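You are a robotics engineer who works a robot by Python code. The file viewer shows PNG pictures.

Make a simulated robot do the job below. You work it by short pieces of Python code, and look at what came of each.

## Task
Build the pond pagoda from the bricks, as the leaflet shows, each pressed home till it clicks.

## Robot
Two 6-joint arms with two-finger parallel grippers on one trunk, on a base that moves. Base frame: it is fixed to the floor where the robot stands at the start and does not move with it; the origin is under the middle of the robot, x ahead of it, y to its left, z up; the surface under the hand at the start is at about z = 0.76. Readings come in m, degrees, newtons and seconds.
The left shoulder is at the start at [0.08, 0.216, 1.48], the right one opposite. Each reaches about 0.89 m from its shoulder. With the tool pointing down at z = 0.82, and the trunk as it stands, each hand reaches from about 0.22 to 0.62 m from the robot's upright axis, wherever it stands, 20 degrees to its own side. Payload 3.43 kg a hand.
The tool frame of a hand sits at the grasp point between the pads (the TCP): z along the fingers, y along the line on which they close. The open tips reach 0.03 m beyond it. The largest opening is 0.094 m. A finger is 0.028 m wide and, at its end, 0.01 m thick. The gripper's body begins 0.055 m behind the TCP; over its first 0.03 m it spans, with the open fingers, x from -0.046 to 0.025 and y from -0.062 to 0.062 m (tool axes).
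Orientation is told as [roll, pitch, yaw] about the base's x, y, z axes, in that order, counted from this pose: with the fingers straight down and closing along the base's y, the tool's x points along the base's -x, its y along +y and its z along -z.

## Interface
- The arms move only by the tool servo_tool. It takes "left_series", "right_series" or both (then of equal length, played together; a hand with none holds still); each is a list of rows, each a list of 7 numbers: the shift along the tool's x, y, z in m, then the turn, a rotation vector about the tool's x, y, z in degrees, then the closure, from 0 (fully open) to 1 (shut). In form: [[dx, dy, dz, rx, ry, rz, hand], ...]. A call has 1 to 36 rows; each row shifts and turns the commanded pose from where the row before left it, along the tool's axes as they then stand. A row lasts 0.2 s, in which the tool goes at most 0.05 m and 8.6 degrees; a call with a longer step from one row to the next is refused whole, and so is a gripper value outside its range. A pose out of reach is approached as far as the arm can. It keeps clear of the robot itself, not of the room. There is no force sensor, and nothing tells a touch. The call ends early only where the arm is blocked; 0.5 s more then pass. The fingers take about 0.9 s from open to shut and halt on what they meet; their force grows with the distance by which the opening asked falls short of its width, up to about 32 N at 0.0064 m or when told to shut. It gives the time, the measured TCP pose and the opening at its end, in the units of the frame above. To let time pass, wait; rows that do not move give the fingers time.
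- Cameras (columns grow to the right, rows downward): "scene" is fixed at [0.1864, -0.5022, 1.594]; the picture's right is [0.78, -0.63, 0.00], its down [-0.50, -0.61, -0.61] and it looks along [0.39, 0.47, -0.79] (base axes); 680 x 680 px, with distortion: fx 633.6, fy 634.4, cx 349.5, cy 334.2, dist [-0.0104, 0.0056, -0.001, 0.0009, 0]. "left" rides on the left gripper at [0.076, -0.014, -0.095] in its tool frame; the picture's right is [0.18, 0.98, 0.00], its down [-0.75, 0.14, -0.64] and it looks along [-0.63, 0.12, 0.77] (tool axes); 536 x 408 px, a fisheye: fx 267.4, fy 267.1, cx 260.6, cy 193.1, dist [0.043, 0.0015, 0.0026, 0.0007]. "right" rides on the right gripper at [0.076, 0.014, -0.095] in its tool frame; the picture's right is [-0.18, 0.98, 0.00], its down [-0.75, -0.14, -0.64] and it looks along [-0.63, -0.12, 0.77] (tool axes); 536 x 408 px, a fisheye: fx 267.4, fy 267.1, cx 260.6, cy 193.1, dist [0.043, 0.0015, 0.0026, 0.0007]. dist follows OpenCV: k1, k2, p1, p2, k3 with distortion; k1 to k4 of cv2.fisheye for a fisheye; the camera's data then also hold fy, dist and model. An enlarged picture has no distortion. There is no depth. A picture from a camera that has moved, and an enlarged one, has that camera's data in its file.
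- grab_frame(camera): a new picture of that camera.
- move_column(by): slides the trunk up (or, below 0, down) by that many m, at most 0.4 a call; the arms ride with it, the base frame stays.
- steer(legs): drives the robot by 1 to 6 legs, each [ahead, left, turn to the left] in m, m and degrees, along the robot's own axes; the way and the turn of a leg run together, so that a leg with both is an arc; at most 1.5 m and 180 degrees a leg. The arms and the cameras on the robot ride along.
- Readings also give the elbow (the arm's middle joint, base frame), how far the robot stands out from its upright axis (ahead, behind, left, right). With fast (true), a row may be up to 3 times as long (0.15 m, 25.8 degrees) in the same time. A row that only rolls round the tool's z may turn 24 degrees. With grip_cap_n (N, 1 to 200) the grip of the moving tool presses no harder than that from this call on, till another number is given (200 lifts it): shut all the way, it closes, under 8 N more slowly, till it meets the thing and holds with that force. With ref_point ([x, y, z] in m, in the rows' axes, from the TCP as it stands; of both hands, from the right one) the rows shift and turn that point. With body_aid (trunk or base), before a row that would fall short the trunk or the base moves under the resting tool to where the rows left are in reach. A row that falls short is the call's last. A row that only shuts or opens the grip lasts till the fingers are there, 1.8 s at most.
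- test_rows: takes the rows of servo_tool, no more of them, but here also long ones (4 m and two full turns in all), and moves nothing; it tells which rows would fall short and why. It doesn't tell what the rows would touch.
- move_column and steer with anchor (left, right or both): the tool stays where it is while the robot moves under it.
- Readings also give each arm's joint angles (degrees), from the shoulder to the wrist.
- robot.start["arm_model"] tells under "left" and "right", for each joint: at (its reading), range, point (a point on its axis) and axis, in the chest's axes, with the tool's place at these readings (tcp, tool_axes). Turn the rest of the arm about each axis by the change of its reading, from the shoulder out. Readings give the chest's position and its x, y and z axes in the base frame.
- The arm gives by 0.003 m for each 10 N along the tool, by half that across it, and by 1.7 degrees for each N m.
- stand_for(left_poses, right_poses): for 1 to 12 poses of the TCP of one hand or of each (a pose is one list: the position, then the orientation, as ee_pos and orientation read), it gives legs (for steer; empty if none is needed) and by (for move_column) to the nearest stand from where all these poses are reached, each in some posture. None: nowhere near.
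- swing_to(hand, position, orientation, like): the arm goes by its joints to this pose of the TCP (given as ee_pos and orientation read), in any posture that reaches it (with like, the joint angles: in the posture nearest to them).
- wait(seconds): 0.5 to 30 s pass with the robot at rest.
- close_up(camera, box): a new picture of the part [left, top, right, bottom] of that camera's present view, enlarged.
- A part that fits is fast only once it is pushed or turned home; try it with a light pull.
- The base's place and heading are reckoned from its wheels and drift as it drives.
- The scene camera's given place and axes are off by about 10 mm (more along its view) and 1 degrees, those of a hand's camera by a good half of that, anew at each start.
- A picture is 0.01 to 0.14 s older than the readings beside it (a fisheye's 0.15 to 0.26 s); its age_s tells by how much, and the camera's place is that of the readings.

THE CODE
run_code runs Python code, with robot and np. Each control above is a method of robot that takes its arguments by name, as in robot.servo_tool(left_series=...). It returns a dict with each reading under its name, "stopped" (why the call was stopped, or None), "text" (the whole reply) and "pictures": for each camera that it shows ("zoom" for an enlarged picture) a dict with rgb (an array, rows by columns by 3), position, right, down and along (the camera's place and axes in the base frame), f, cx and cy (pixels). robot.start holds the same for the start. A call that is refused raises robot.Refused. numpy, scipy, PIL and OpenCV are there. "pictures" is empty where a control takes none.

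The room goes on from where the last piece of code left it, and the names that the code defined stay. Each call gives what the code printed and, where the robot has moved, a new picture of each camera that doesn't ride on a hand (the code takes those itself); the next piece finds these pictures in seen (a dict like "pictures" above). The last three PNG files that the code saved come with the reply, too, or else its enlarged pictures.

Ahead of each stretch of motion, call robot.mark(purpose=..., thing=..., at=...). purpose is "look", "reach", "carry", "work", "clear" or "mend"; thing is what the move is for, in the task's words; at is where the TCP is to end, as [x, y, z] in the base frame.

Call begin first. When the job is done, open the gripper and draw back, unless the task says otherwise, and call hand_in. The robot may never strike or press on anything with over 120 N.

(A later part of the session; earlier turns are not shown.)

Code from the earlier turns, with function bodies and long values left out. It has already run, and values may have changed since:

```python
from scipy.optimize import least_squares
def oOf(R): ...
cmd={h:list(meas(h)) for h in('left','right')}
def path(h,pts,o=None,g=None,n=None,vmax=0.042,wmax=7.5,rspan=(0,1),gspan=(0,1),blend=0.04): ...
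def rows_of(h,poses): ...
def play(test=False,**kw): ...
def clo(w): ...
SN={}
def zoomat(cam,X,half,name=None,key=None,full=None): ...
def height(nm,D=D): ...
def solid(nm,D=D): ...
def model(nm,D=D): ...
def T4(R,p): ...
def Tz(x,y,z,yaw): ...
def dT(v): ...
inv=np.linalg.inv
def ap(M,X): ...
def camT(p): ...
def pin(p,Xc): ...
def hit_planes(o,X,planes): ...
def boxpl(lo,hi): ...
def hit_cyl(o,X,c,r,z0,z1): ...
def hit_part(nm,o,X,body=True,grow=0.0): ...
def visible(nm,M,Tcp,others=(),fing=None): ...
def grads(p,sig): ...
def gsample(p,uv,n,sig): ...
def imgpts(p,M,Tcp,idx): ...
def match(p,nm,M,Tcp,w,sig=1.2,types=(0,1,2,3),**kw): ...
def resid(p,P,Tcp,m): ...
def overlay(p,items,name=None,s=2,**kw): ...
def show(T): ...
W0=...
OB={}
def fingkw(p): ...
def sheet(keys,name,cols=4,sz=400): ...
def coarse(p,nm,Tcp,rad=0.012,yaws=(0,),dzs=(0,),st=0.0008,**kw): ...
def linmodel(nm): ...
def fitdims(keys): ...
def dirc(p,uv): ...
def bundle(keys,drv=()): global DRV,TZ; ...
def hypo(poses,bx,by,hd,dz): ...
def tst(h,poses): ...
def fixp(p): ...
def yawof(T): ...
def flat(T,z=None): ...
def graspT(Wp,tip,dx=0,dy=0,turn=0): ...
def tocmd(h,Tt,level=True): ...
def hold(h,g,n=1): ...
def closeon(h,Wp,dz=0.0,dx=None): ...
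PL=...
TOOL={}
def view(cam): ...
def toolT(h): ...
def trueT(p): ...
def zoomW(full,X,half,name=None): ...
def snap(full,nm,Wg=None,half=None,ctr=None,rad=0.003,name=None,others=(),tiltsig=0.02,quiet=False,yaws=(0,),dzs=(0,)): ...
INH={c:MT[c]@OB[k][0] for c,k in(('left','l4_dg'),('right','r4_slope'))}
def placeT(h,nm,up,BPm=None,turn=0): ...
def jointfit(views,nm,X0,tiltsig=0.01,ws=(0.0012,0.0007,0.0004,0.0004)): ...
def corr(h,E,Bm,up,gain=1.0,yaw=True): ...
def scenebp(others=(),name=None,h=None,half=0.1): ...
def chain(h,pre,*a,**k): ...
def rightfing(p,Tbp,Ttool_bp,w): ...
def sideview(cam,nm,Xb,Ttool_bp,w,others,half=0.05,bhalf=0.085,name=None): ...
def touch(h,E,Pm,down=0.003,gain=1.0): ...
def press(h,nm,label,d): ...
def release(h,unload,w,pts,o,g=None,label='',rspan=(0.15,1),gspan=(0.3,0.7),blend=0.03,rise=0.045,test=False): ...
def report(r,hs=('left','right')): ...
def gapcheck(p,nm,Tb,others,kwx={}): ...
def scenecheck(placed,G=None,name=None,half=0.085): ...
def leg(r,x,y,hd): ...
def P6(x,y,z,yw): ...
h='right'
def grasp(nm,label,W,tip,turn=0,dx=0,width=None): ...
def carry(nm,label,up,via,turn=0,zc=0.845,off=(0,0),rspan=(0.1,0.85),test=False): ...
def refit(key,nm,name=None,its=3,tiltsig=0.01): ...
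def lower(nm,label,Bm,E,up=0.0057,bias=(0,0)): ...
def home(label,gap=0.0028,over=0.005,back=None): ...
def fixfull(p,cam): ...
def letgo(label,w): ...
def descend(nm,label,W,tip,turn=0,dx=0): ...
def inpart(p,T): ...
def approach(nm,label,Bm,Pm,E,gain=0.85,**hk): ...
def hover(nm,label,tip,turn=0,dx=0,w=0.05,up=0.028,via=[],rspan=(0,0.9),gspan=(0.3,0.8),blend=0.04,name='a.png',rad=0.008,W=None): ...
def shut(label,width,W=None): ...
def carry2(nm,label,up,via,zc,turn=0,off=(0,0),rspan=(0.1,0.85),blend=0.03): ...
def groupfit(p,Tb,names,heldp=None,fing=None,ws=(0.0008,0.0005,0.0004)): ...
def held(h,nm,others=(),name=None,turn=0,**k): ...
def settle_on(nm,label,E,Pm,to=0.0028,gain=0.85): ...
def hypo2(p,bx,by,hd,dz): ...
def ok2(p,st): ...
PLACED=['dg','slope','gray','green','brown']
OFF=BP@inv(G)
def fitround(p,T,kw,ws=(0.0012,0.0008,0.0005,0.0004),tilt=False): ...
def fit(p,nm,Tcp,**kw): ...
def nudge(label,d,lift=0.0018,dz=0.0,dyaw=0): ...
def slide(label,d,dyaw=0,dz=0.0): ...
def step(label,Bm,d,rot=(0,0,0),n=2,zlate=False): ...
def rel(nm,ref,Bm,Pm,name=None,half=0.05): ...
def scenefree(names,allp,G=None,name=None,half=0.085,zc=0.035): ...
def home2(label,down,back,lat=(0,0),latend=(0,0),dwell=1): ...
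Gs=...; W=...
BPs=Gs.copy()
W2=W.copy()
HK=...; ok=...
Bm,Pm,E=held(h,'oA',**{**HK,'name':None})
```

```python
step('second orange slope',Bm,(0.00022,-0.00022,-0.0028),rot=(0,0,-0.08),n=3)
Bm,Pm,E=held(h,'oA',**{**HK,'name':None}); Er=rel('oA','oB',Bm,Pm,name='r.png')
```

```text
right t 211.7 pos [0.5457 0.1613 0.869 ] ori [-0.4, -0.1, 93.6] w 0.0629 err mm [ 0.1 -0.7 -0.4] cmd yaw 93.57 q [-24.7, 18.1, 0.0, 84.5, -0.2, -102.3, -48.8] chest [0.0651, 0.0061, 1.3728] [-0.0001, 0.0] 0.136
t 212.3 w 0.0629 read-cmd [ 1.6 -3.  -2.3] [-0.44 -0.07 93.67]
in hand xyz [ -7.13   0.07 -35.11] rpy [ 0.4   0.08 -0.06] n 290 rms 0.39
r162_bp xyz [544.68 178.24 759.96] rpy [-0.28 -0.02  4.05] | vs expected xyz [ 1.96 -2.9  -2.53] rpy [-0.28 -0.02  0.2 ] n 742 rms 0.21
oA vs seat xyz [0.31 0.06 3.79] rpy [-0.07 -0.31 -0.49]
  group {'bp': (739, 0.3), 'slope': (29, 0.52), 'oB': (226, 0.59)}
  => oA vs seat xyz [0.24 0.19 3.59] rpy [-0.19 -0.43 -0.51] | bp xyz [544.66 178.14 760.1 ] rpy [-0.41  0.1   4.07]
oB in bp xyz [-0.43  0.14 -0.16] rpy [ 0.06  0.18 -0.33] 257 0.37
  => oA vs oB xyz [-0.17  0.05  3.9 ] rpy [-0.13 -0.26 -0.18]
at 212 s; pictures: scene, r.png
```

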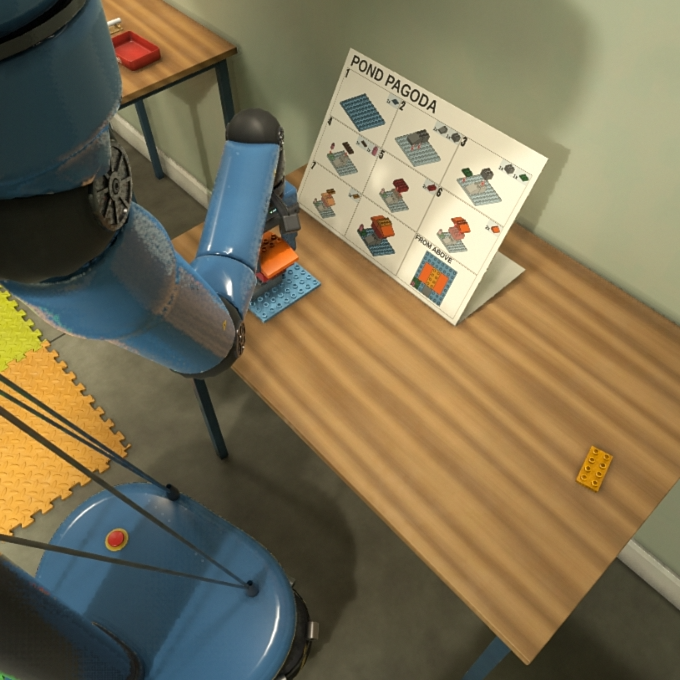

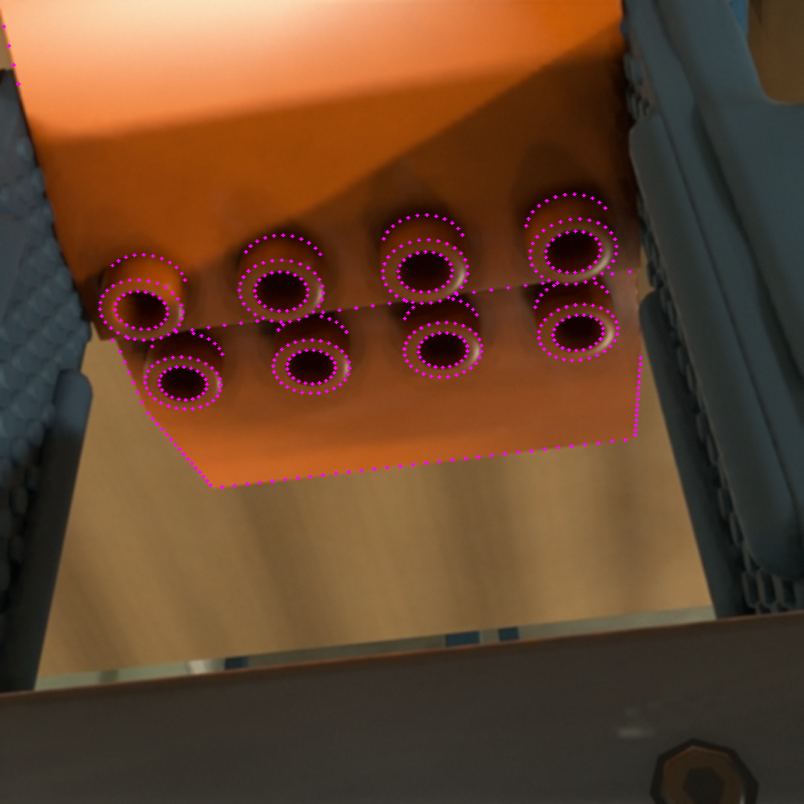

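```python
step('second orange slope',Bm,(0.0001,0,-0.0025),n=2)
Bm,Pm,E=held(h,'oA',wait=0.5,**{**HK,'name':None}); Er=rel('oA','oB',Bm,Pm,name='r.png')
```

```text
right t 212.9 pos [0.5459 0.1618 0.8675] ori [-0.6, -0.1, 93.6] w 0.0629 err mm [ 0.3 -0.3  0.6] cmd yaw 93.57 q [-24.8, 18.1, 0.0, 84.5, -0.4, -102.1, -48.6] chest [0.0651, 0.0059, 1.3728] [-0.0001, -0.0002] 0.136
t 213.4 w 0.0629 read-cmd [ 1.2 -1.2  0.1] [-0.66 -0.18 93.42]
in hand xyz [ -7.13   0.07 -35.1 ] rpy [ 0.42  0.1  -0.04] n 289 rms 0.4
r165_bp xyz [545.33 178.5  757.96] rpy [-0.21 -0.08  3.37] | vs expected xyz [ 2.34 -0.89 -2.13] rpy [-0.21 -0.08 -0.48] n 743 rms 0.21
oA vs seat xyz [0.35 0.25 3.3 ] rpy [-0.24 -0.35 -0.06]
  group {'bp': (744, 0.32), 'slope': (25, 0.2), 'oB': (227, 0.64)}
  => oA vs seat xyz [0.34 0.2  3.15] rpy [-0.21 -0.42 -0.05] | bp xyz [545.33 178.43 758.09] rpy [-0.28 -0.11  3.36]
oB in bp xyz [-0.31  0.07 -0.04] rpy [ 0.07  0.18 -0.34] 256 0.37
  => oA vs oB xyz [ 0.03 -0.01  3.34] rpy [-0.14 -0.23  0.29]
at 213 s; pictures: scene, r.png
```

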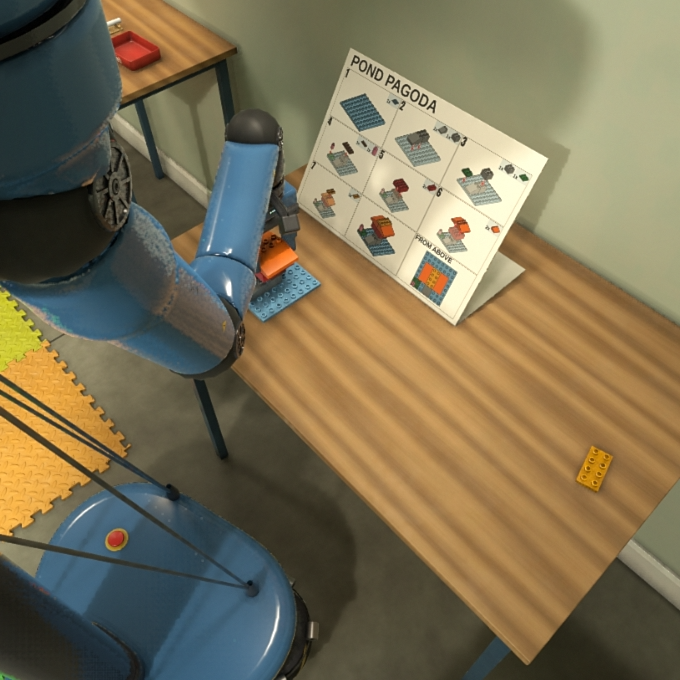

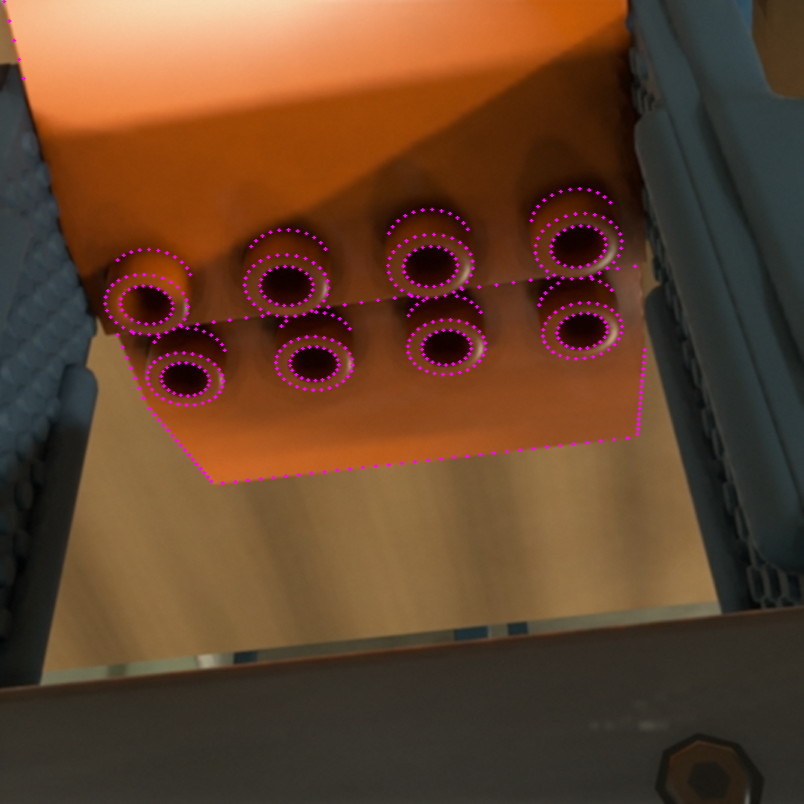

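```python
ok=home2('second orange slope',0.014,0.0137,lat=(-0.0004,0.0007),latend=(0,0))
print(ok)
Bm,Pm,E=held(h,'oA',**{**HK,'name':'h'}); Er=rel('oA','oB',Bm,Pm,name='r.png')
```

```text
right t 215.7 pos [0.5463 0.1604 0.8651] ori [-0.5, 0.0, 93.6] w 0.0629 err mm [ 0.7 -1.7 -1.5] cmd yaw 93.57 q [-24.7, 18.1, 0.0, 84.1, -0.3, -101.8, -48.6] chest [0.0657, 0.0064, 1.3727] [0.0004, 0.0002] 0.136
True
t 216.3 w 0.0629 read-cmd [-0.2 -2.3 -2.7] [-0.48 -0.1  93.6 ]
in hand xyz [ -7.37   0.03 -34.94] rpy [ 0.36  0.72 -0.1 ] n 292 rms 0.38
r168_bp xyz [545.07 178.67 761.14] rpy [ 0.04 -0.13  3.56] | vs expected xyz [ 0.68 -1.63 -1.79] rpy [ 0.04 -0.13 -0.29] n 715 rms 0.19
oA vs seat xyz [ 0.44  0.12 -0.07] rpy [-0.01 -0.01 -0.07]
  group {'bp': (716, 0.31), 'slope': (26, 0.24), 'oB': (237, 0.66)}
  => oA vs seat xyz [ 0.48  0.09 -0.19] rpy [ 0.01 -0.03 -0.06] | bp xyz [545.07 178.62 761.26] rpy [ 0.03 -0.14  3.55]
oB in bp xyz [-0.27  0.12 -0.04] rpy [ 0.07  0.14 -0.31] 276 0.38
  => oA vs oB xyz [ 0.2  -0.05 -0.03] rpy [0.07 0.12 0.25]
at 216 s; pictures: scene, h1.png, h2.png, r.png
```

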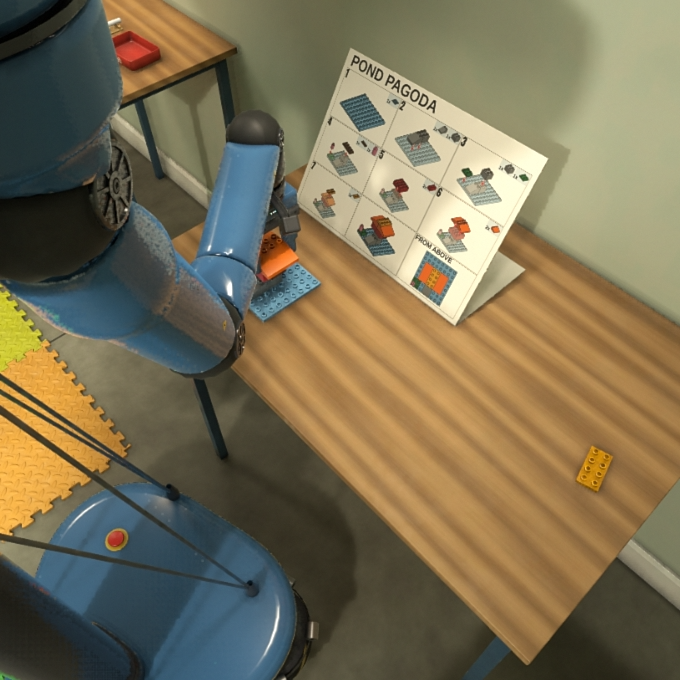

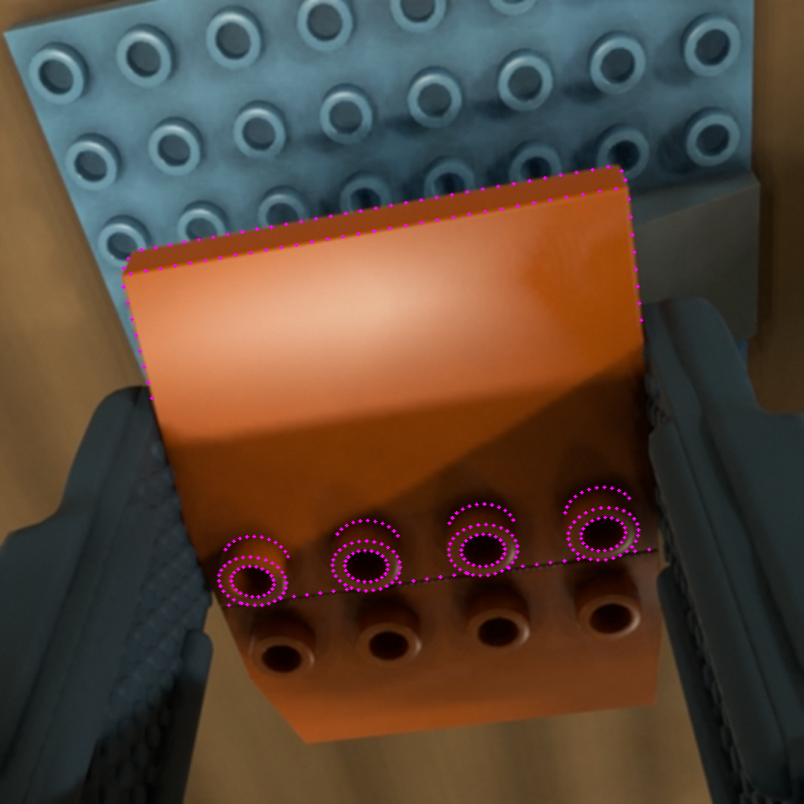

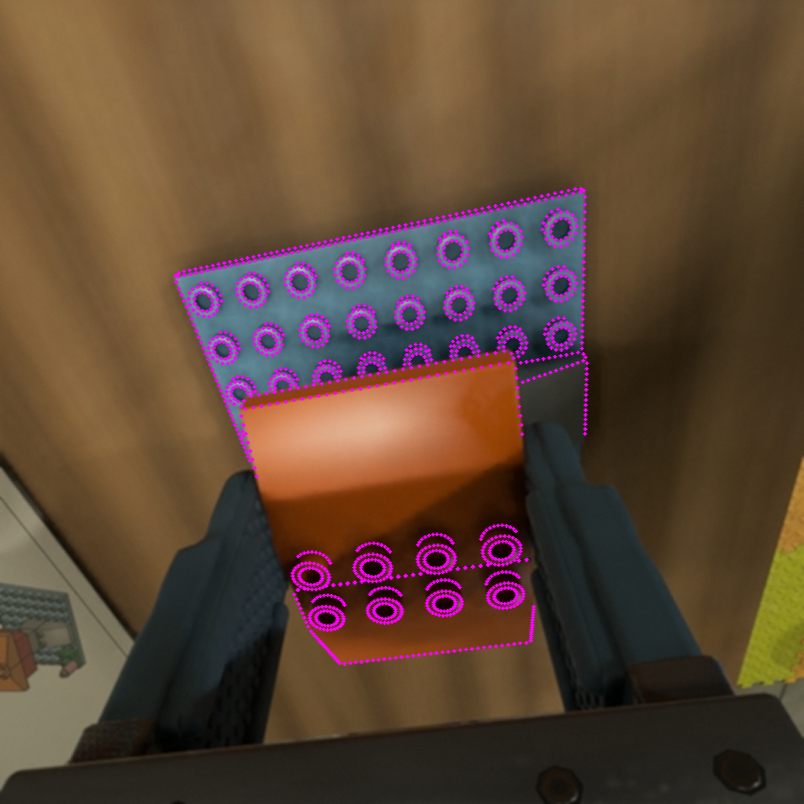

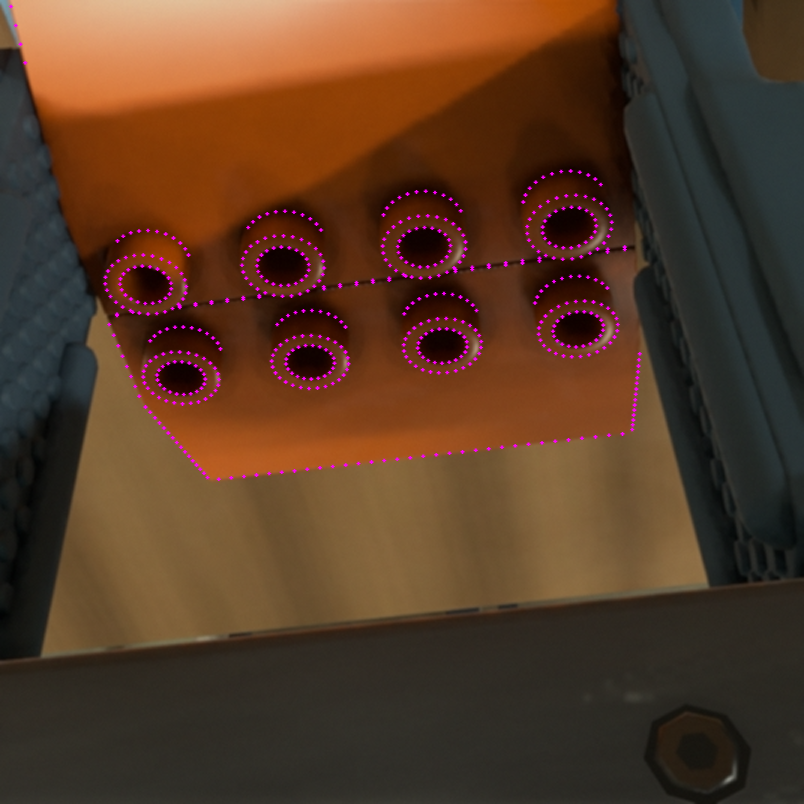

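```python
ok=letgo('second orange slope',0.086)
print(ok)
if ok:
    PLACED.append('oA')
    p0=cmd[h][0].copy()
    W=hover('yel','yellow plate',0.003,turn=90,w=0.086,up=0.024,via=[[p0[0],p0[1],0.904],[0.645,-0.26,0.875]],rspan=(0.15,0.9),gspan=(0.3,0.8),blend=0.025)
    print(show(W)); print(show(OFF@W0['yel']))
    Gs=scenecheck(PLACED,G=flat(BPs,0.7587),name='s.png')
```

```text
right t 217.0 pos [0.5456 0.1616 0.8666] ori [-0.5, 0.0, 93.6] w 0.0857 err mm [ 0.  -0.5  0. ] cmd yaw 93.57 q [-24.7, 18.1, 0.0, 84.2, -0.3, -101.9, -48.7] chest [0.0655, 0.0063, 1.3727] [0.0002, 0.0002] 0.136
True
right t 221.8 pos [ 0.7073 -0.4057  0.8133] ori [0.0, -0.2, 108.4] w 0.0857 err mm [ 1.7 -0.4 -2.2] cmd yaw 108.57 q [46.0, 35.0, 0.0, 47.3, 0.2, -82.5, -134.3] chest [0.0655, 0.006, 1.3727] [0.0003, -0.0001] 0.136
read-cmd [ 1.1 -1.9 -3.5] [  0.11  -0.33 108.38]
r170_yel xyz [ 704.28 -405.29  761.09] rpy [ 0.04  0.21 18.51] | vs expected xyz [-1.29  0.43  2.54] rpy [ 0.04  0.21 -0.06] n 516 rms 0.38
xyz [ 704.28 -405.29  761.09] rpy [ 0.04  0.21 18.51]
xyz [ 705.64 -405.29  758.54] rpy [ 0.    0.   18.57]
scene bp xyz [550.82 192.6  746.25] rpy [0.   0.   3.17] 92 0.61
dg not seen
slope not seen
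gray not seen
green not seen
brown not seen
pink not seen
rA not seen
rB not seen
  oB gap -0.72 mm tilt [-1.91 -0.93] n 91 rms 0.82
  oA gap 0.70 mm tilt [0.71 1.87] n 101 rms 0.74
at 222 s; pictures: scene, a.png, s.png
```

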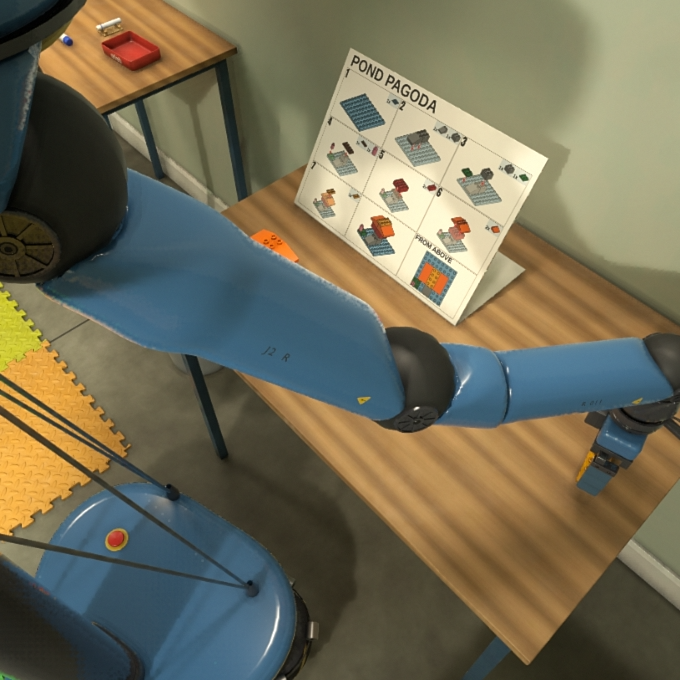

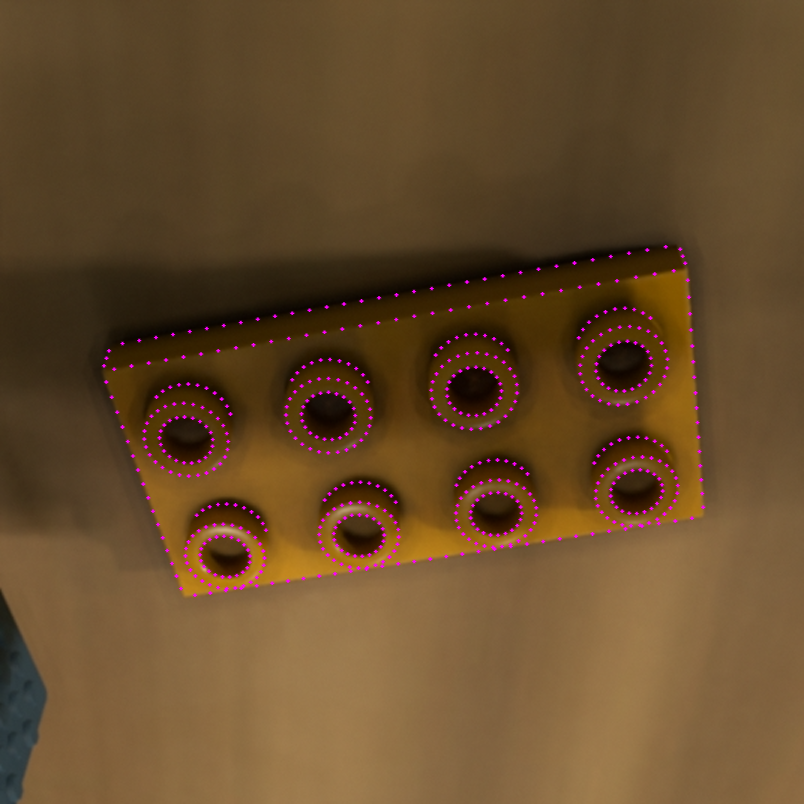

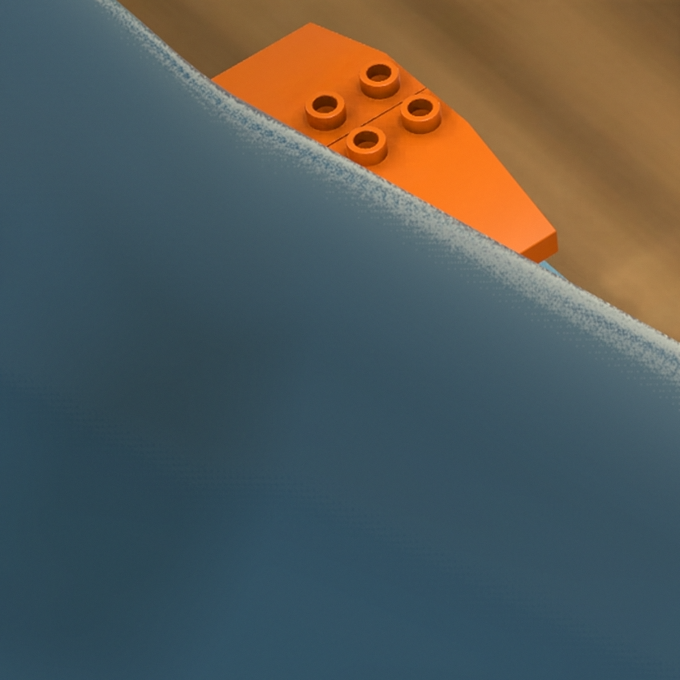

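```python
W3=descend('yel','yellow plate',W,0.0026,turn=90)
```

```text
right t 223.5 pos [ 0.7056 -0.4054  0.7909] ori [0.0, -0.2, 109.0] w 0.0857 err mm [ 1.3 -0.1 -2.8] cmd yaw 108.7 q [46.0, 36.7, 0.0, 40.3, 0.2, -77.1, -134.7] chest [0.0654, 0.0061, 1.3727] [0.0002, 0.0] 0.136
read-cmd [ 1.7 -1.3 -4. ] [  0.02  -0.16 108.97]
r171_yel xyz [ 703.98 -405.99  761.27] rpy [-0.2   0.14 18.6 ] | vs expected xyz [-0.5  -0.57  0.19] rpy [-0.24 -0.07  0.09] n 502 rms 0.4
in tool xyz [ -0.65   0.5  -32.41] rpy [ -0.35   0.13 -90.37]
at 224 s; pictures: scene, a.png
```

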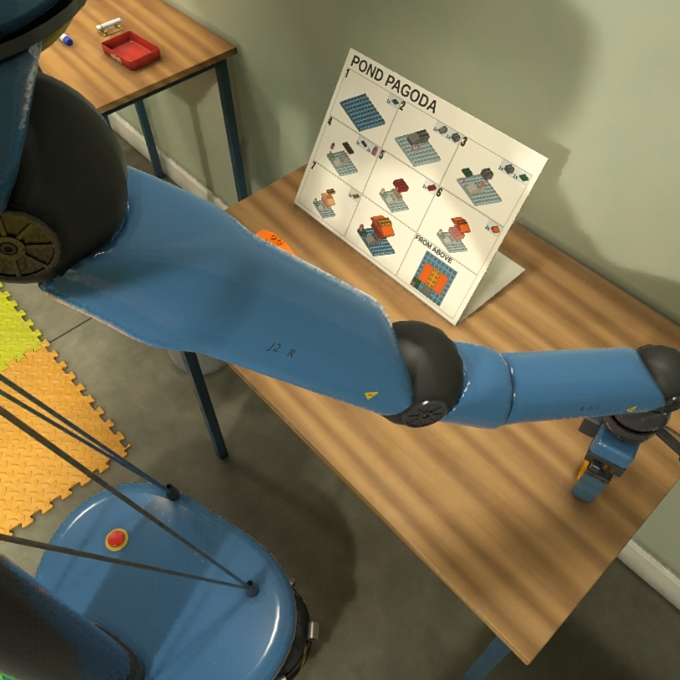

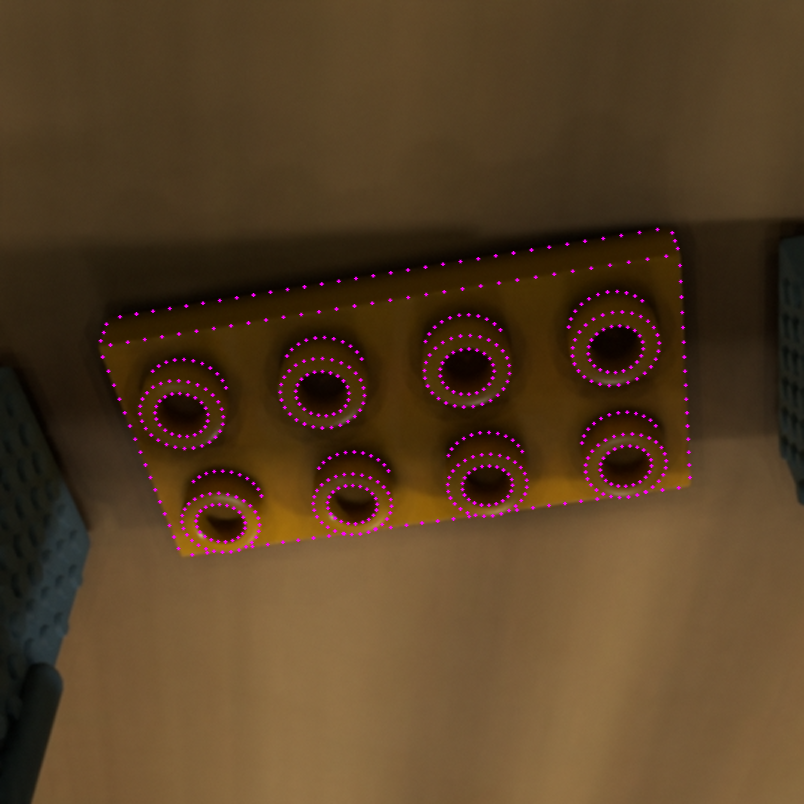

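```python
BP=Tz(0.5450,0.1783,0.7610,3.6)
ok=shut('yellow plate',0.063,W3); print(ok)
if ok:
    p0=cmd[h][0].copy()
    ok=carry2('yel','yellow plate',0.009,via=[[p0[0]-0.012,p0[1]+0.03,0.865],[0.572,0.07,0.908]],zc=0.908,turn=0,off=(0,0),rspan=(0.1,0.85),blend=0.025)
    print(ok, oOf(cmd[h][1]))
    if ok:
        HK=dict(others=PLACED,name='h',ctr=(0,-0.015,0.055),half=0.095)
        Bm,Pm,E=held(h,'yel',**HK)
```

```text
right t 225.8 pos [ 0.7054 -0.4059  0.791 ] ori [0.1, -0.3, 109.0] w 0.0631 err mm [ 1.1 -0.6 -2.7] cmd yaw 108.7 q [46.1, 36.7, 0.0, 40.2, 0.1, -77.2, -134.8] chest [0.0655, 0.0061, 1.3727] [0.0002, 0.0] 0.136
True
right t 230.0 pos [0.5468 0.1781 0.8899] ori [0.1, -0.2, 94.2] w 0.0631 err mm [ 1.8 -0.9 -2.1] cmd yaw 93.97 q [-26.0, 20.8, 0.0, 84.3, 0.2, -105.1, -48.0] chest [0.0656, 0.0062, 1.3727] [0.0003, 0.0001] 0.136
True [ 0.      0.     93.9657]
t 230.6 w 0.0631 read-cmd [ 1.8 -2.4 -3.6] [ 0.06 -0.22 94.23]
in hand xyz [ -0.57  -0.01 -31.68] rpy [  0.04   0.24 -89.99] n 476 rms 0.46
r173_bp xyz [544.02 177.55 761.59] rpy [-0.01 -0.09  3.43] | vs expected xyz [ 0.61 -3.16 -3.05] rpy [-0.01 -0.09 -0.17] n 738 rms 0.17
yel vs seat xyz [1.15 0.86 9.14] rpy [0.28 0.38 0.82]
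  group {'bp': (693, 0.29), 'slope': (37, 0.52), 'green': (11, 0.59), 'oB': (43, 0.42), 'oA': (59, 0.34)}
  => yel vs seat xyz [1.22 0.36 9.31] rpy [0.62 0.43 0.84] | bp xyz [544.04 177.47 761.42] rpy [-0.36 -0.13  3.41]
at 231 s; pictures: scene, h1.png, h2.png
```

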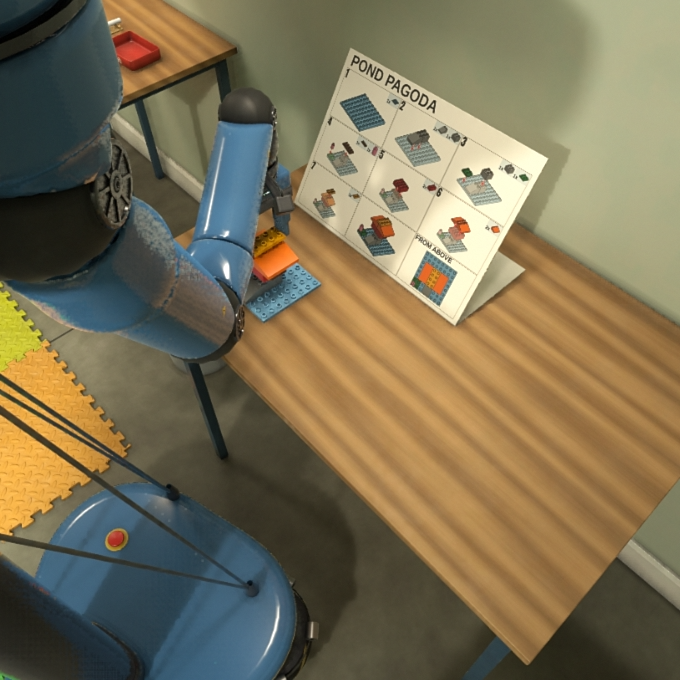

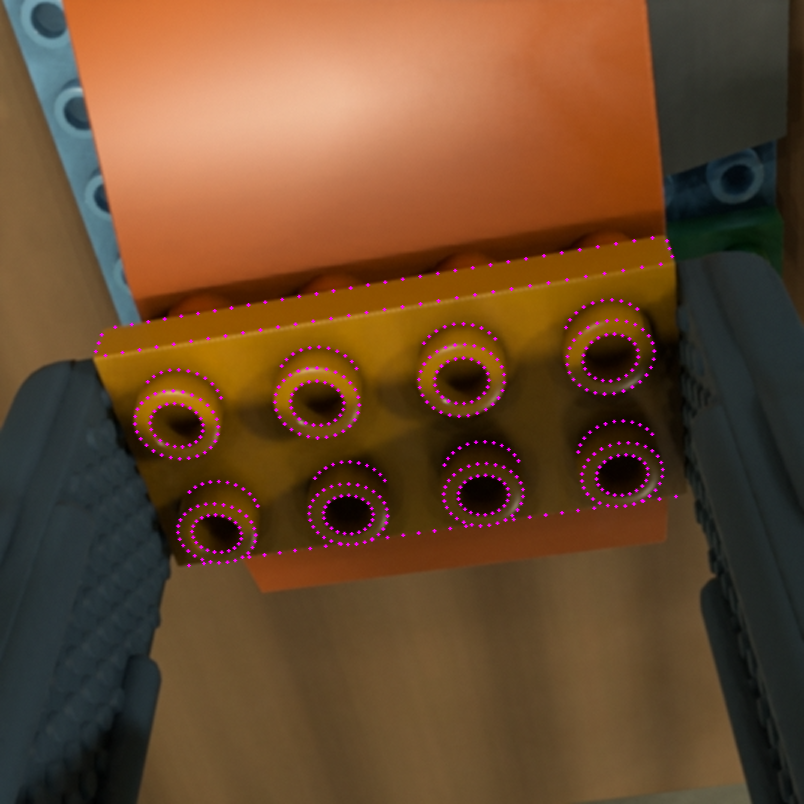

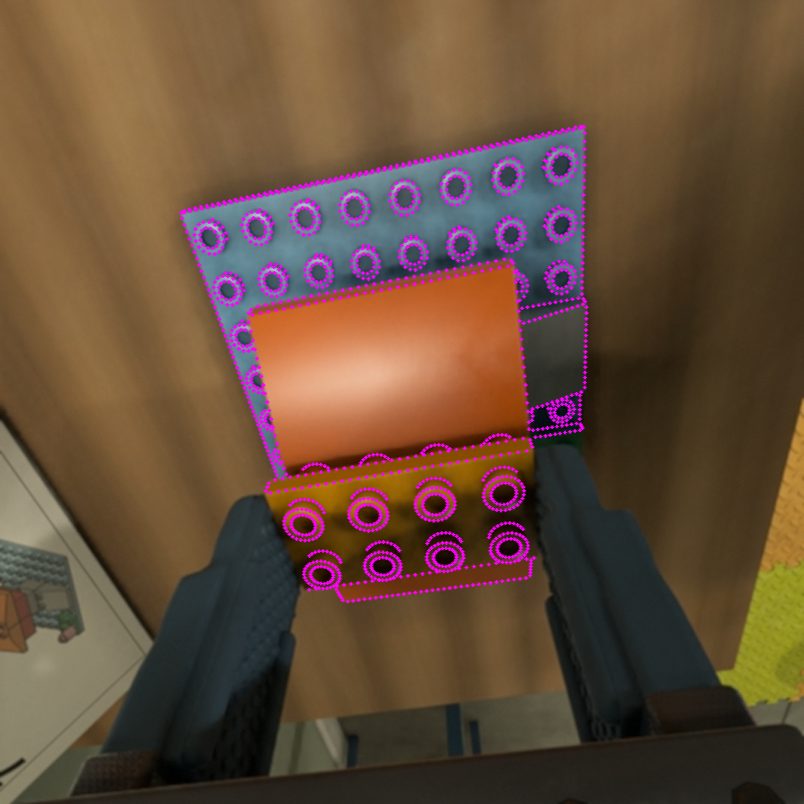

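```python
INH[h]=inv(TOOL[h])@Bm; HK['fixed']=True
step('yellow plate',Bm,(-0.0009,-0.00015,-0.0036),rot=(-0.2,-0.1,-0.7),n=3)
Bm,Pm,E=held(h,'yel',**HK)
```

```text
right t 231.4 pos [0.5437 0.1792 0.886 ] ori [-0.1, 0.2, 93.4] w 0.0631 err mm [-0.3  0.3 -2.4] cmd yaw 93.27 q [-26.4, 20.6, 0.0, 84.2, -0.3, -104.7, -46.9] chest [0.0653, 0.0063, 1.3727] [0.0001, 0.0002] 0.136
t 232.0 w 0.0631 read-cmd [ 0.4 -1.8 -2.3] [-0.27  0.2  93.39]
in hand xyz [ -0.56  -0.   -31.65] rpy [  0.09   0.19 -89.99] n 475 rms 0.39
r175_bp xyz [545.41 176.72 761.19] rpy [ 0.06 -0.11  3.43] | vs expected xyz [ 0.55 -3.39 -2.12] rpy [ 0.06 -0.11 -0.17] n 721 rms 0.18
yel vs seat xyz [-0.92  1.63  5.94] rpy [-0.23  0.07 -0.03]
  group {'bp': (677, 0.29), 'slope': (42, 0.52), 'oB': (46, 0.38), 'oA': (52, 0.41)}
  => yel vs seat xyz [-0.9   1.01  6.12] rpy [ 0.21  0.1  -0.01] | bp xyz [545.43 176.61 761.02] rpy [-0.38 -0.13  3.41]
at 232 s; pictures: scene, h1.png, h2.png
```

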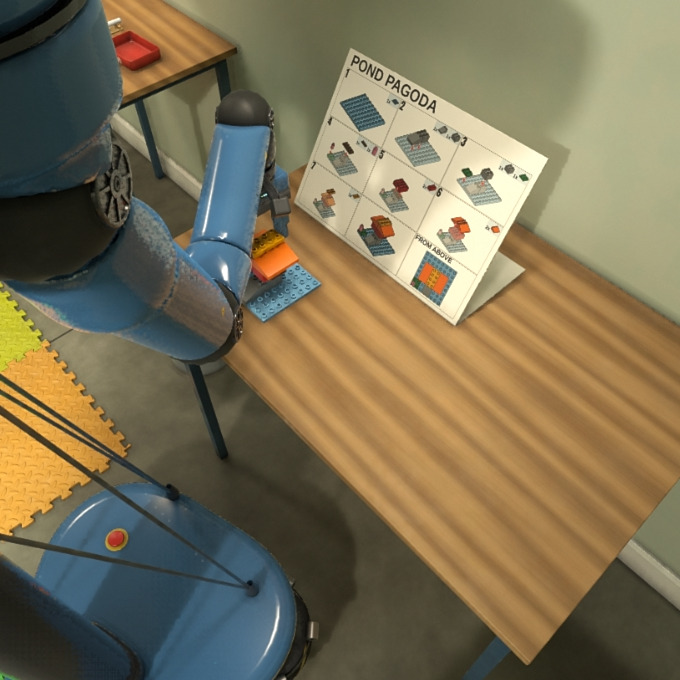

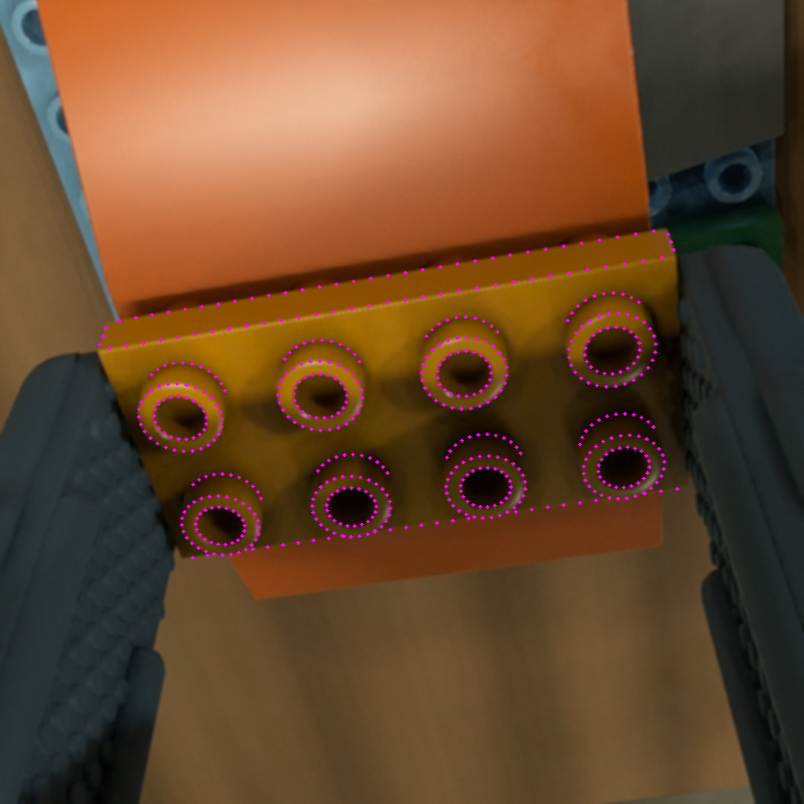

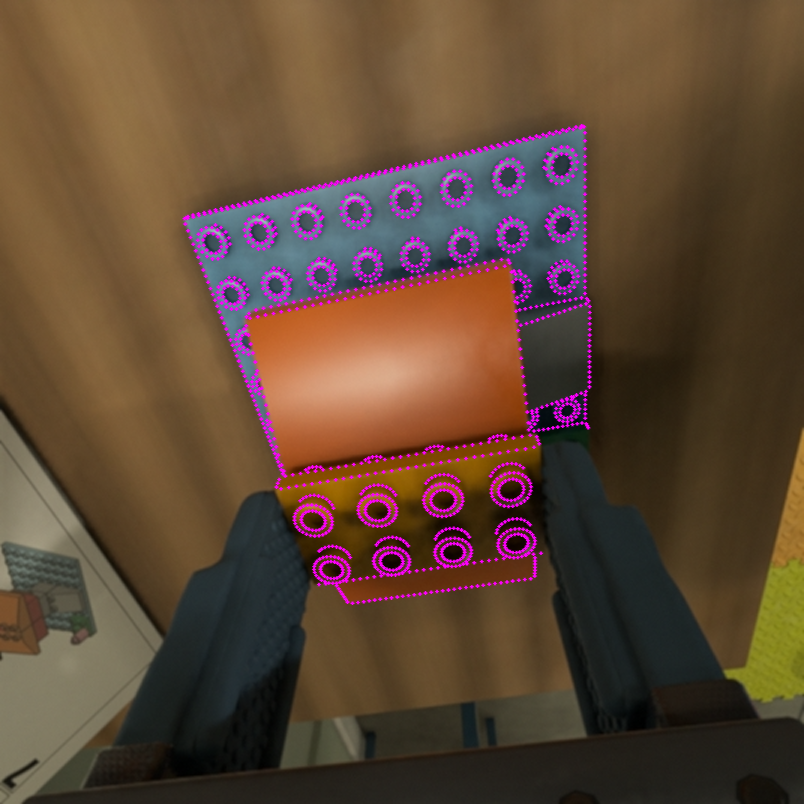

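```python
step('yellow plate',Bm,(0.00075,-0.0007,-0.0012),rot=(0,0,0),n=2)
Bm,Pm,E=held(h,'yel',**HK)
```

```text
right t 232.5 pos [0.5449 0.1762 0.885 ] ori [-0.1, 0.2, 93.4] w 0.0631 err mm [ 0.1 -2.  -2.2] cmd yaw 93.27 q [-26.2, 20.4, 0.0, 84.2, -0.3, -104.5, -47.2] chest [0.0655, 0.0063, 1.3727] [0.0002, 0.0001] 0.136
t 233.1 w 0.0631 read-cmd [ 0.6 -1.8 -2.6] [-0.27  0.2  93.34]
in hand xyz [ -0.53  -0.01 -31.66] rpy [  0.16   0.19 -90.  ] n 473 rms 0.38
r177_bp xyz [545.19 177.96 761.31] rpy [-0.02 -0.11  3.37] | vs expected xyz [ 0.69 -2.2  -2.29] rpy [-0.02 -0.11 -0.23] n 729 rms 0.19
yel vs seat xyz [-0.04 -0.45  4.62] rpy [-0.14  0.07 -0.01]
  group {'bp': (680, 0.28), 'slope': (42, 0.56), 'oB': (51, 0.29), 'oA': (60, 0.27)}
  => yel vs seat xyz [-0.05 -1.13  4.79] rpy [0.36 0.06 0.  ] | bp xyz [545.2  177.83 761.14] rpy [-0.51 -0.1   3.35]
at 233 s; pictures: scene, h1.png, h2.png
```

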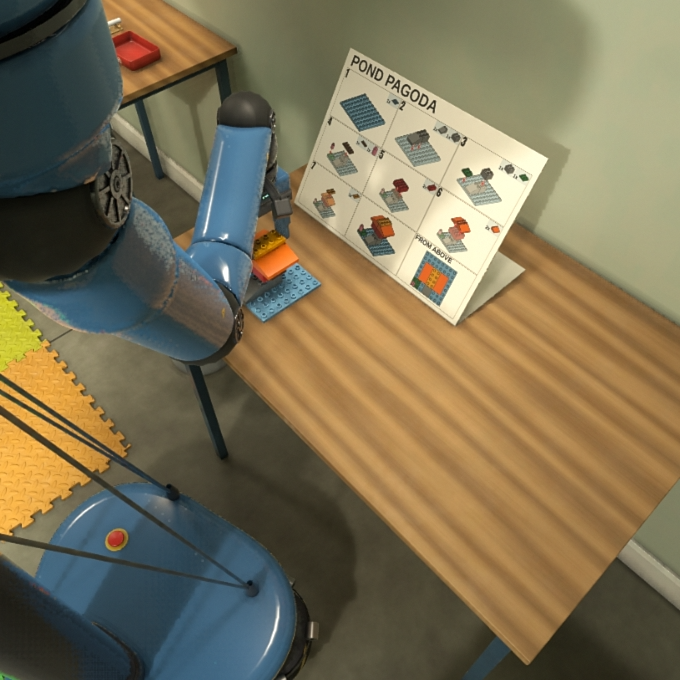

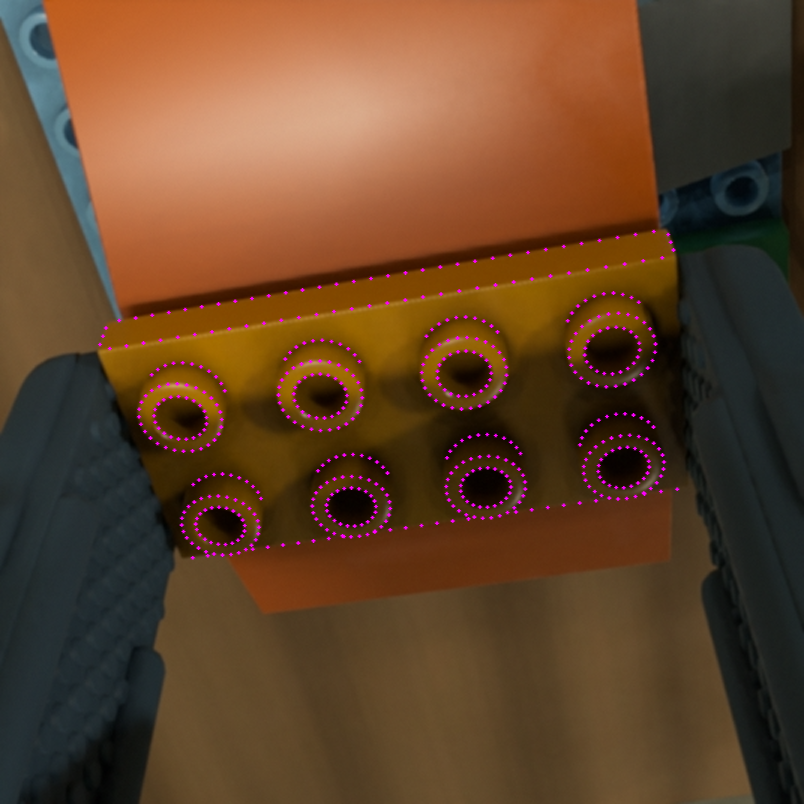

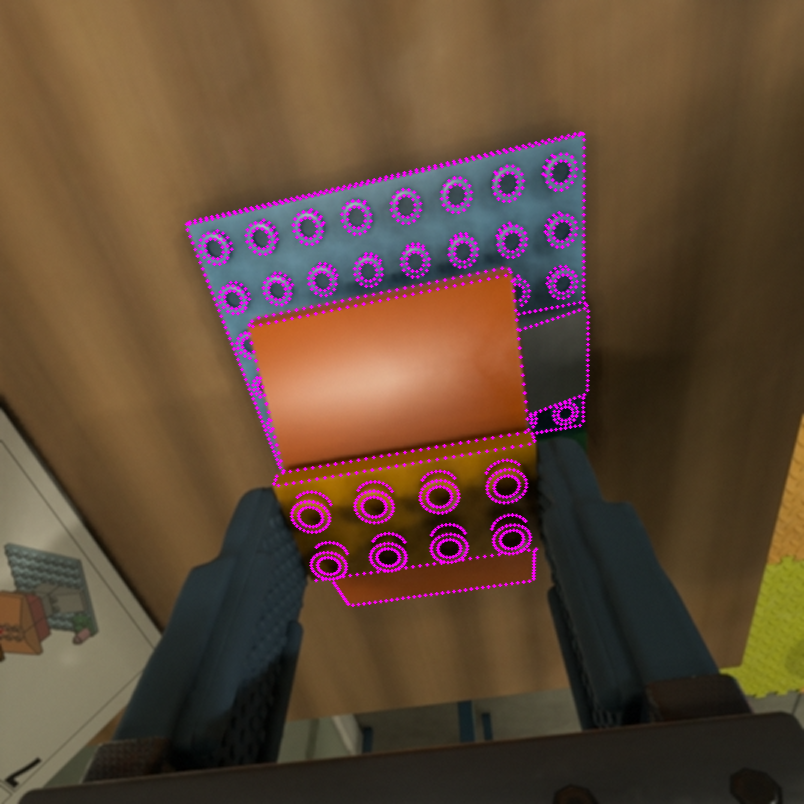

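```python
def planfit(p,nm,T0,kw,dof=(0,1,5),sel=None):
    M=model(nm)
    if sel is not None: M=tuple(a[sel(M)] for a in M)
    def X(v):
        d=np.zeros(6); d[list(dof)]=v; return T0@dT(d)
    v=np.zeros(len(dof))
    for w in (0.0015,0.001,0.0005,0.0004):
        m=match(p,nm,M,X(v),max(2.0,w*p['f']/X(v)[2,3]),**kw)
        v=least_squares(lambda v:resid(p,M[0],X(v),m),v,loss='cauchy',f_scale=max(0.7,w*1200),x_scale=[1e-3 if i<3 else 0.02 for i in dof]).x
    return X(v),len(m['idx']),1.48*np.median(np.abs(resid(p,M[0],X(v),m)))
allp=PLACED+['yel']
o=scenefree([],allp,G=Tz(0.5447,0.1773,0.7587,3.6)); Gb=o[0]
S=view('scene'); p=zoomW(S,ap(Gb,[[0.005,-0.01,0.09]])[0],0.055); Tb=inv(p['T'])@Gb
Y=Tb@PL['yel']@Tz(0,-0.0005,0.0047,0)
Xa,n,r=planfit(p,'oA',Tb@PL['oA'],dict(others=[('yel',Y)])); print('oA',show(inv(Tb@Tz(*PL['oA'][:3,3],0))@Xa),n,r)
Xy,n,r=planfit(p,'yel',Y,dict(others=[])); print('yel',show(inv(Tb@PL['yel'])@Xy),n,r)
overlay(p,[('oA',Xa),('yel',Xy),('oB',Tb@PL['oB'])],'s2.png',s=1.5)
# first hand picture: stud feet of the slope
ph=SN['r172_yel']; pb=SN['r173_bp']; Tbh=OB['r173_bp'][0]; Yh=OB['r172_yel'][0]
kw=dict(others=[('yel',Yh)],fing=ph['kw']['fing'])
Xs,n,r=planfit(ph,'oA',Tbh@PL['oA'],kw,dof=(0,1),sel=lambda M:M[4]==4); print('oA studs',show(inv(Tbh@Tz(*PL['oA'][:3,3],0))@Xs),n,r)
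overlay(ph,[('oA',Xs),('yel',Yh)],'r.png',s=1.5,fing=kw['fing'])
```

```text
scene bp xyz [544.4  176.35 759.03] rpy [-0.01 -0.01  3.59] 957 0.24
oA xyz [0.12 0.88 0.  ] rpy [ 0.    0.   89.93] 136 0.5482070832529187
yel xyz [ 0.   -0.45  4.7 ] rpy [0.   0.   0.04] 494 0.4908574035200051
oA studs xyz [-0. -0.  0.] rpy [ 0.  0. 90.] 0 nan
at 233 s; pictures: s2.png, r.png
```

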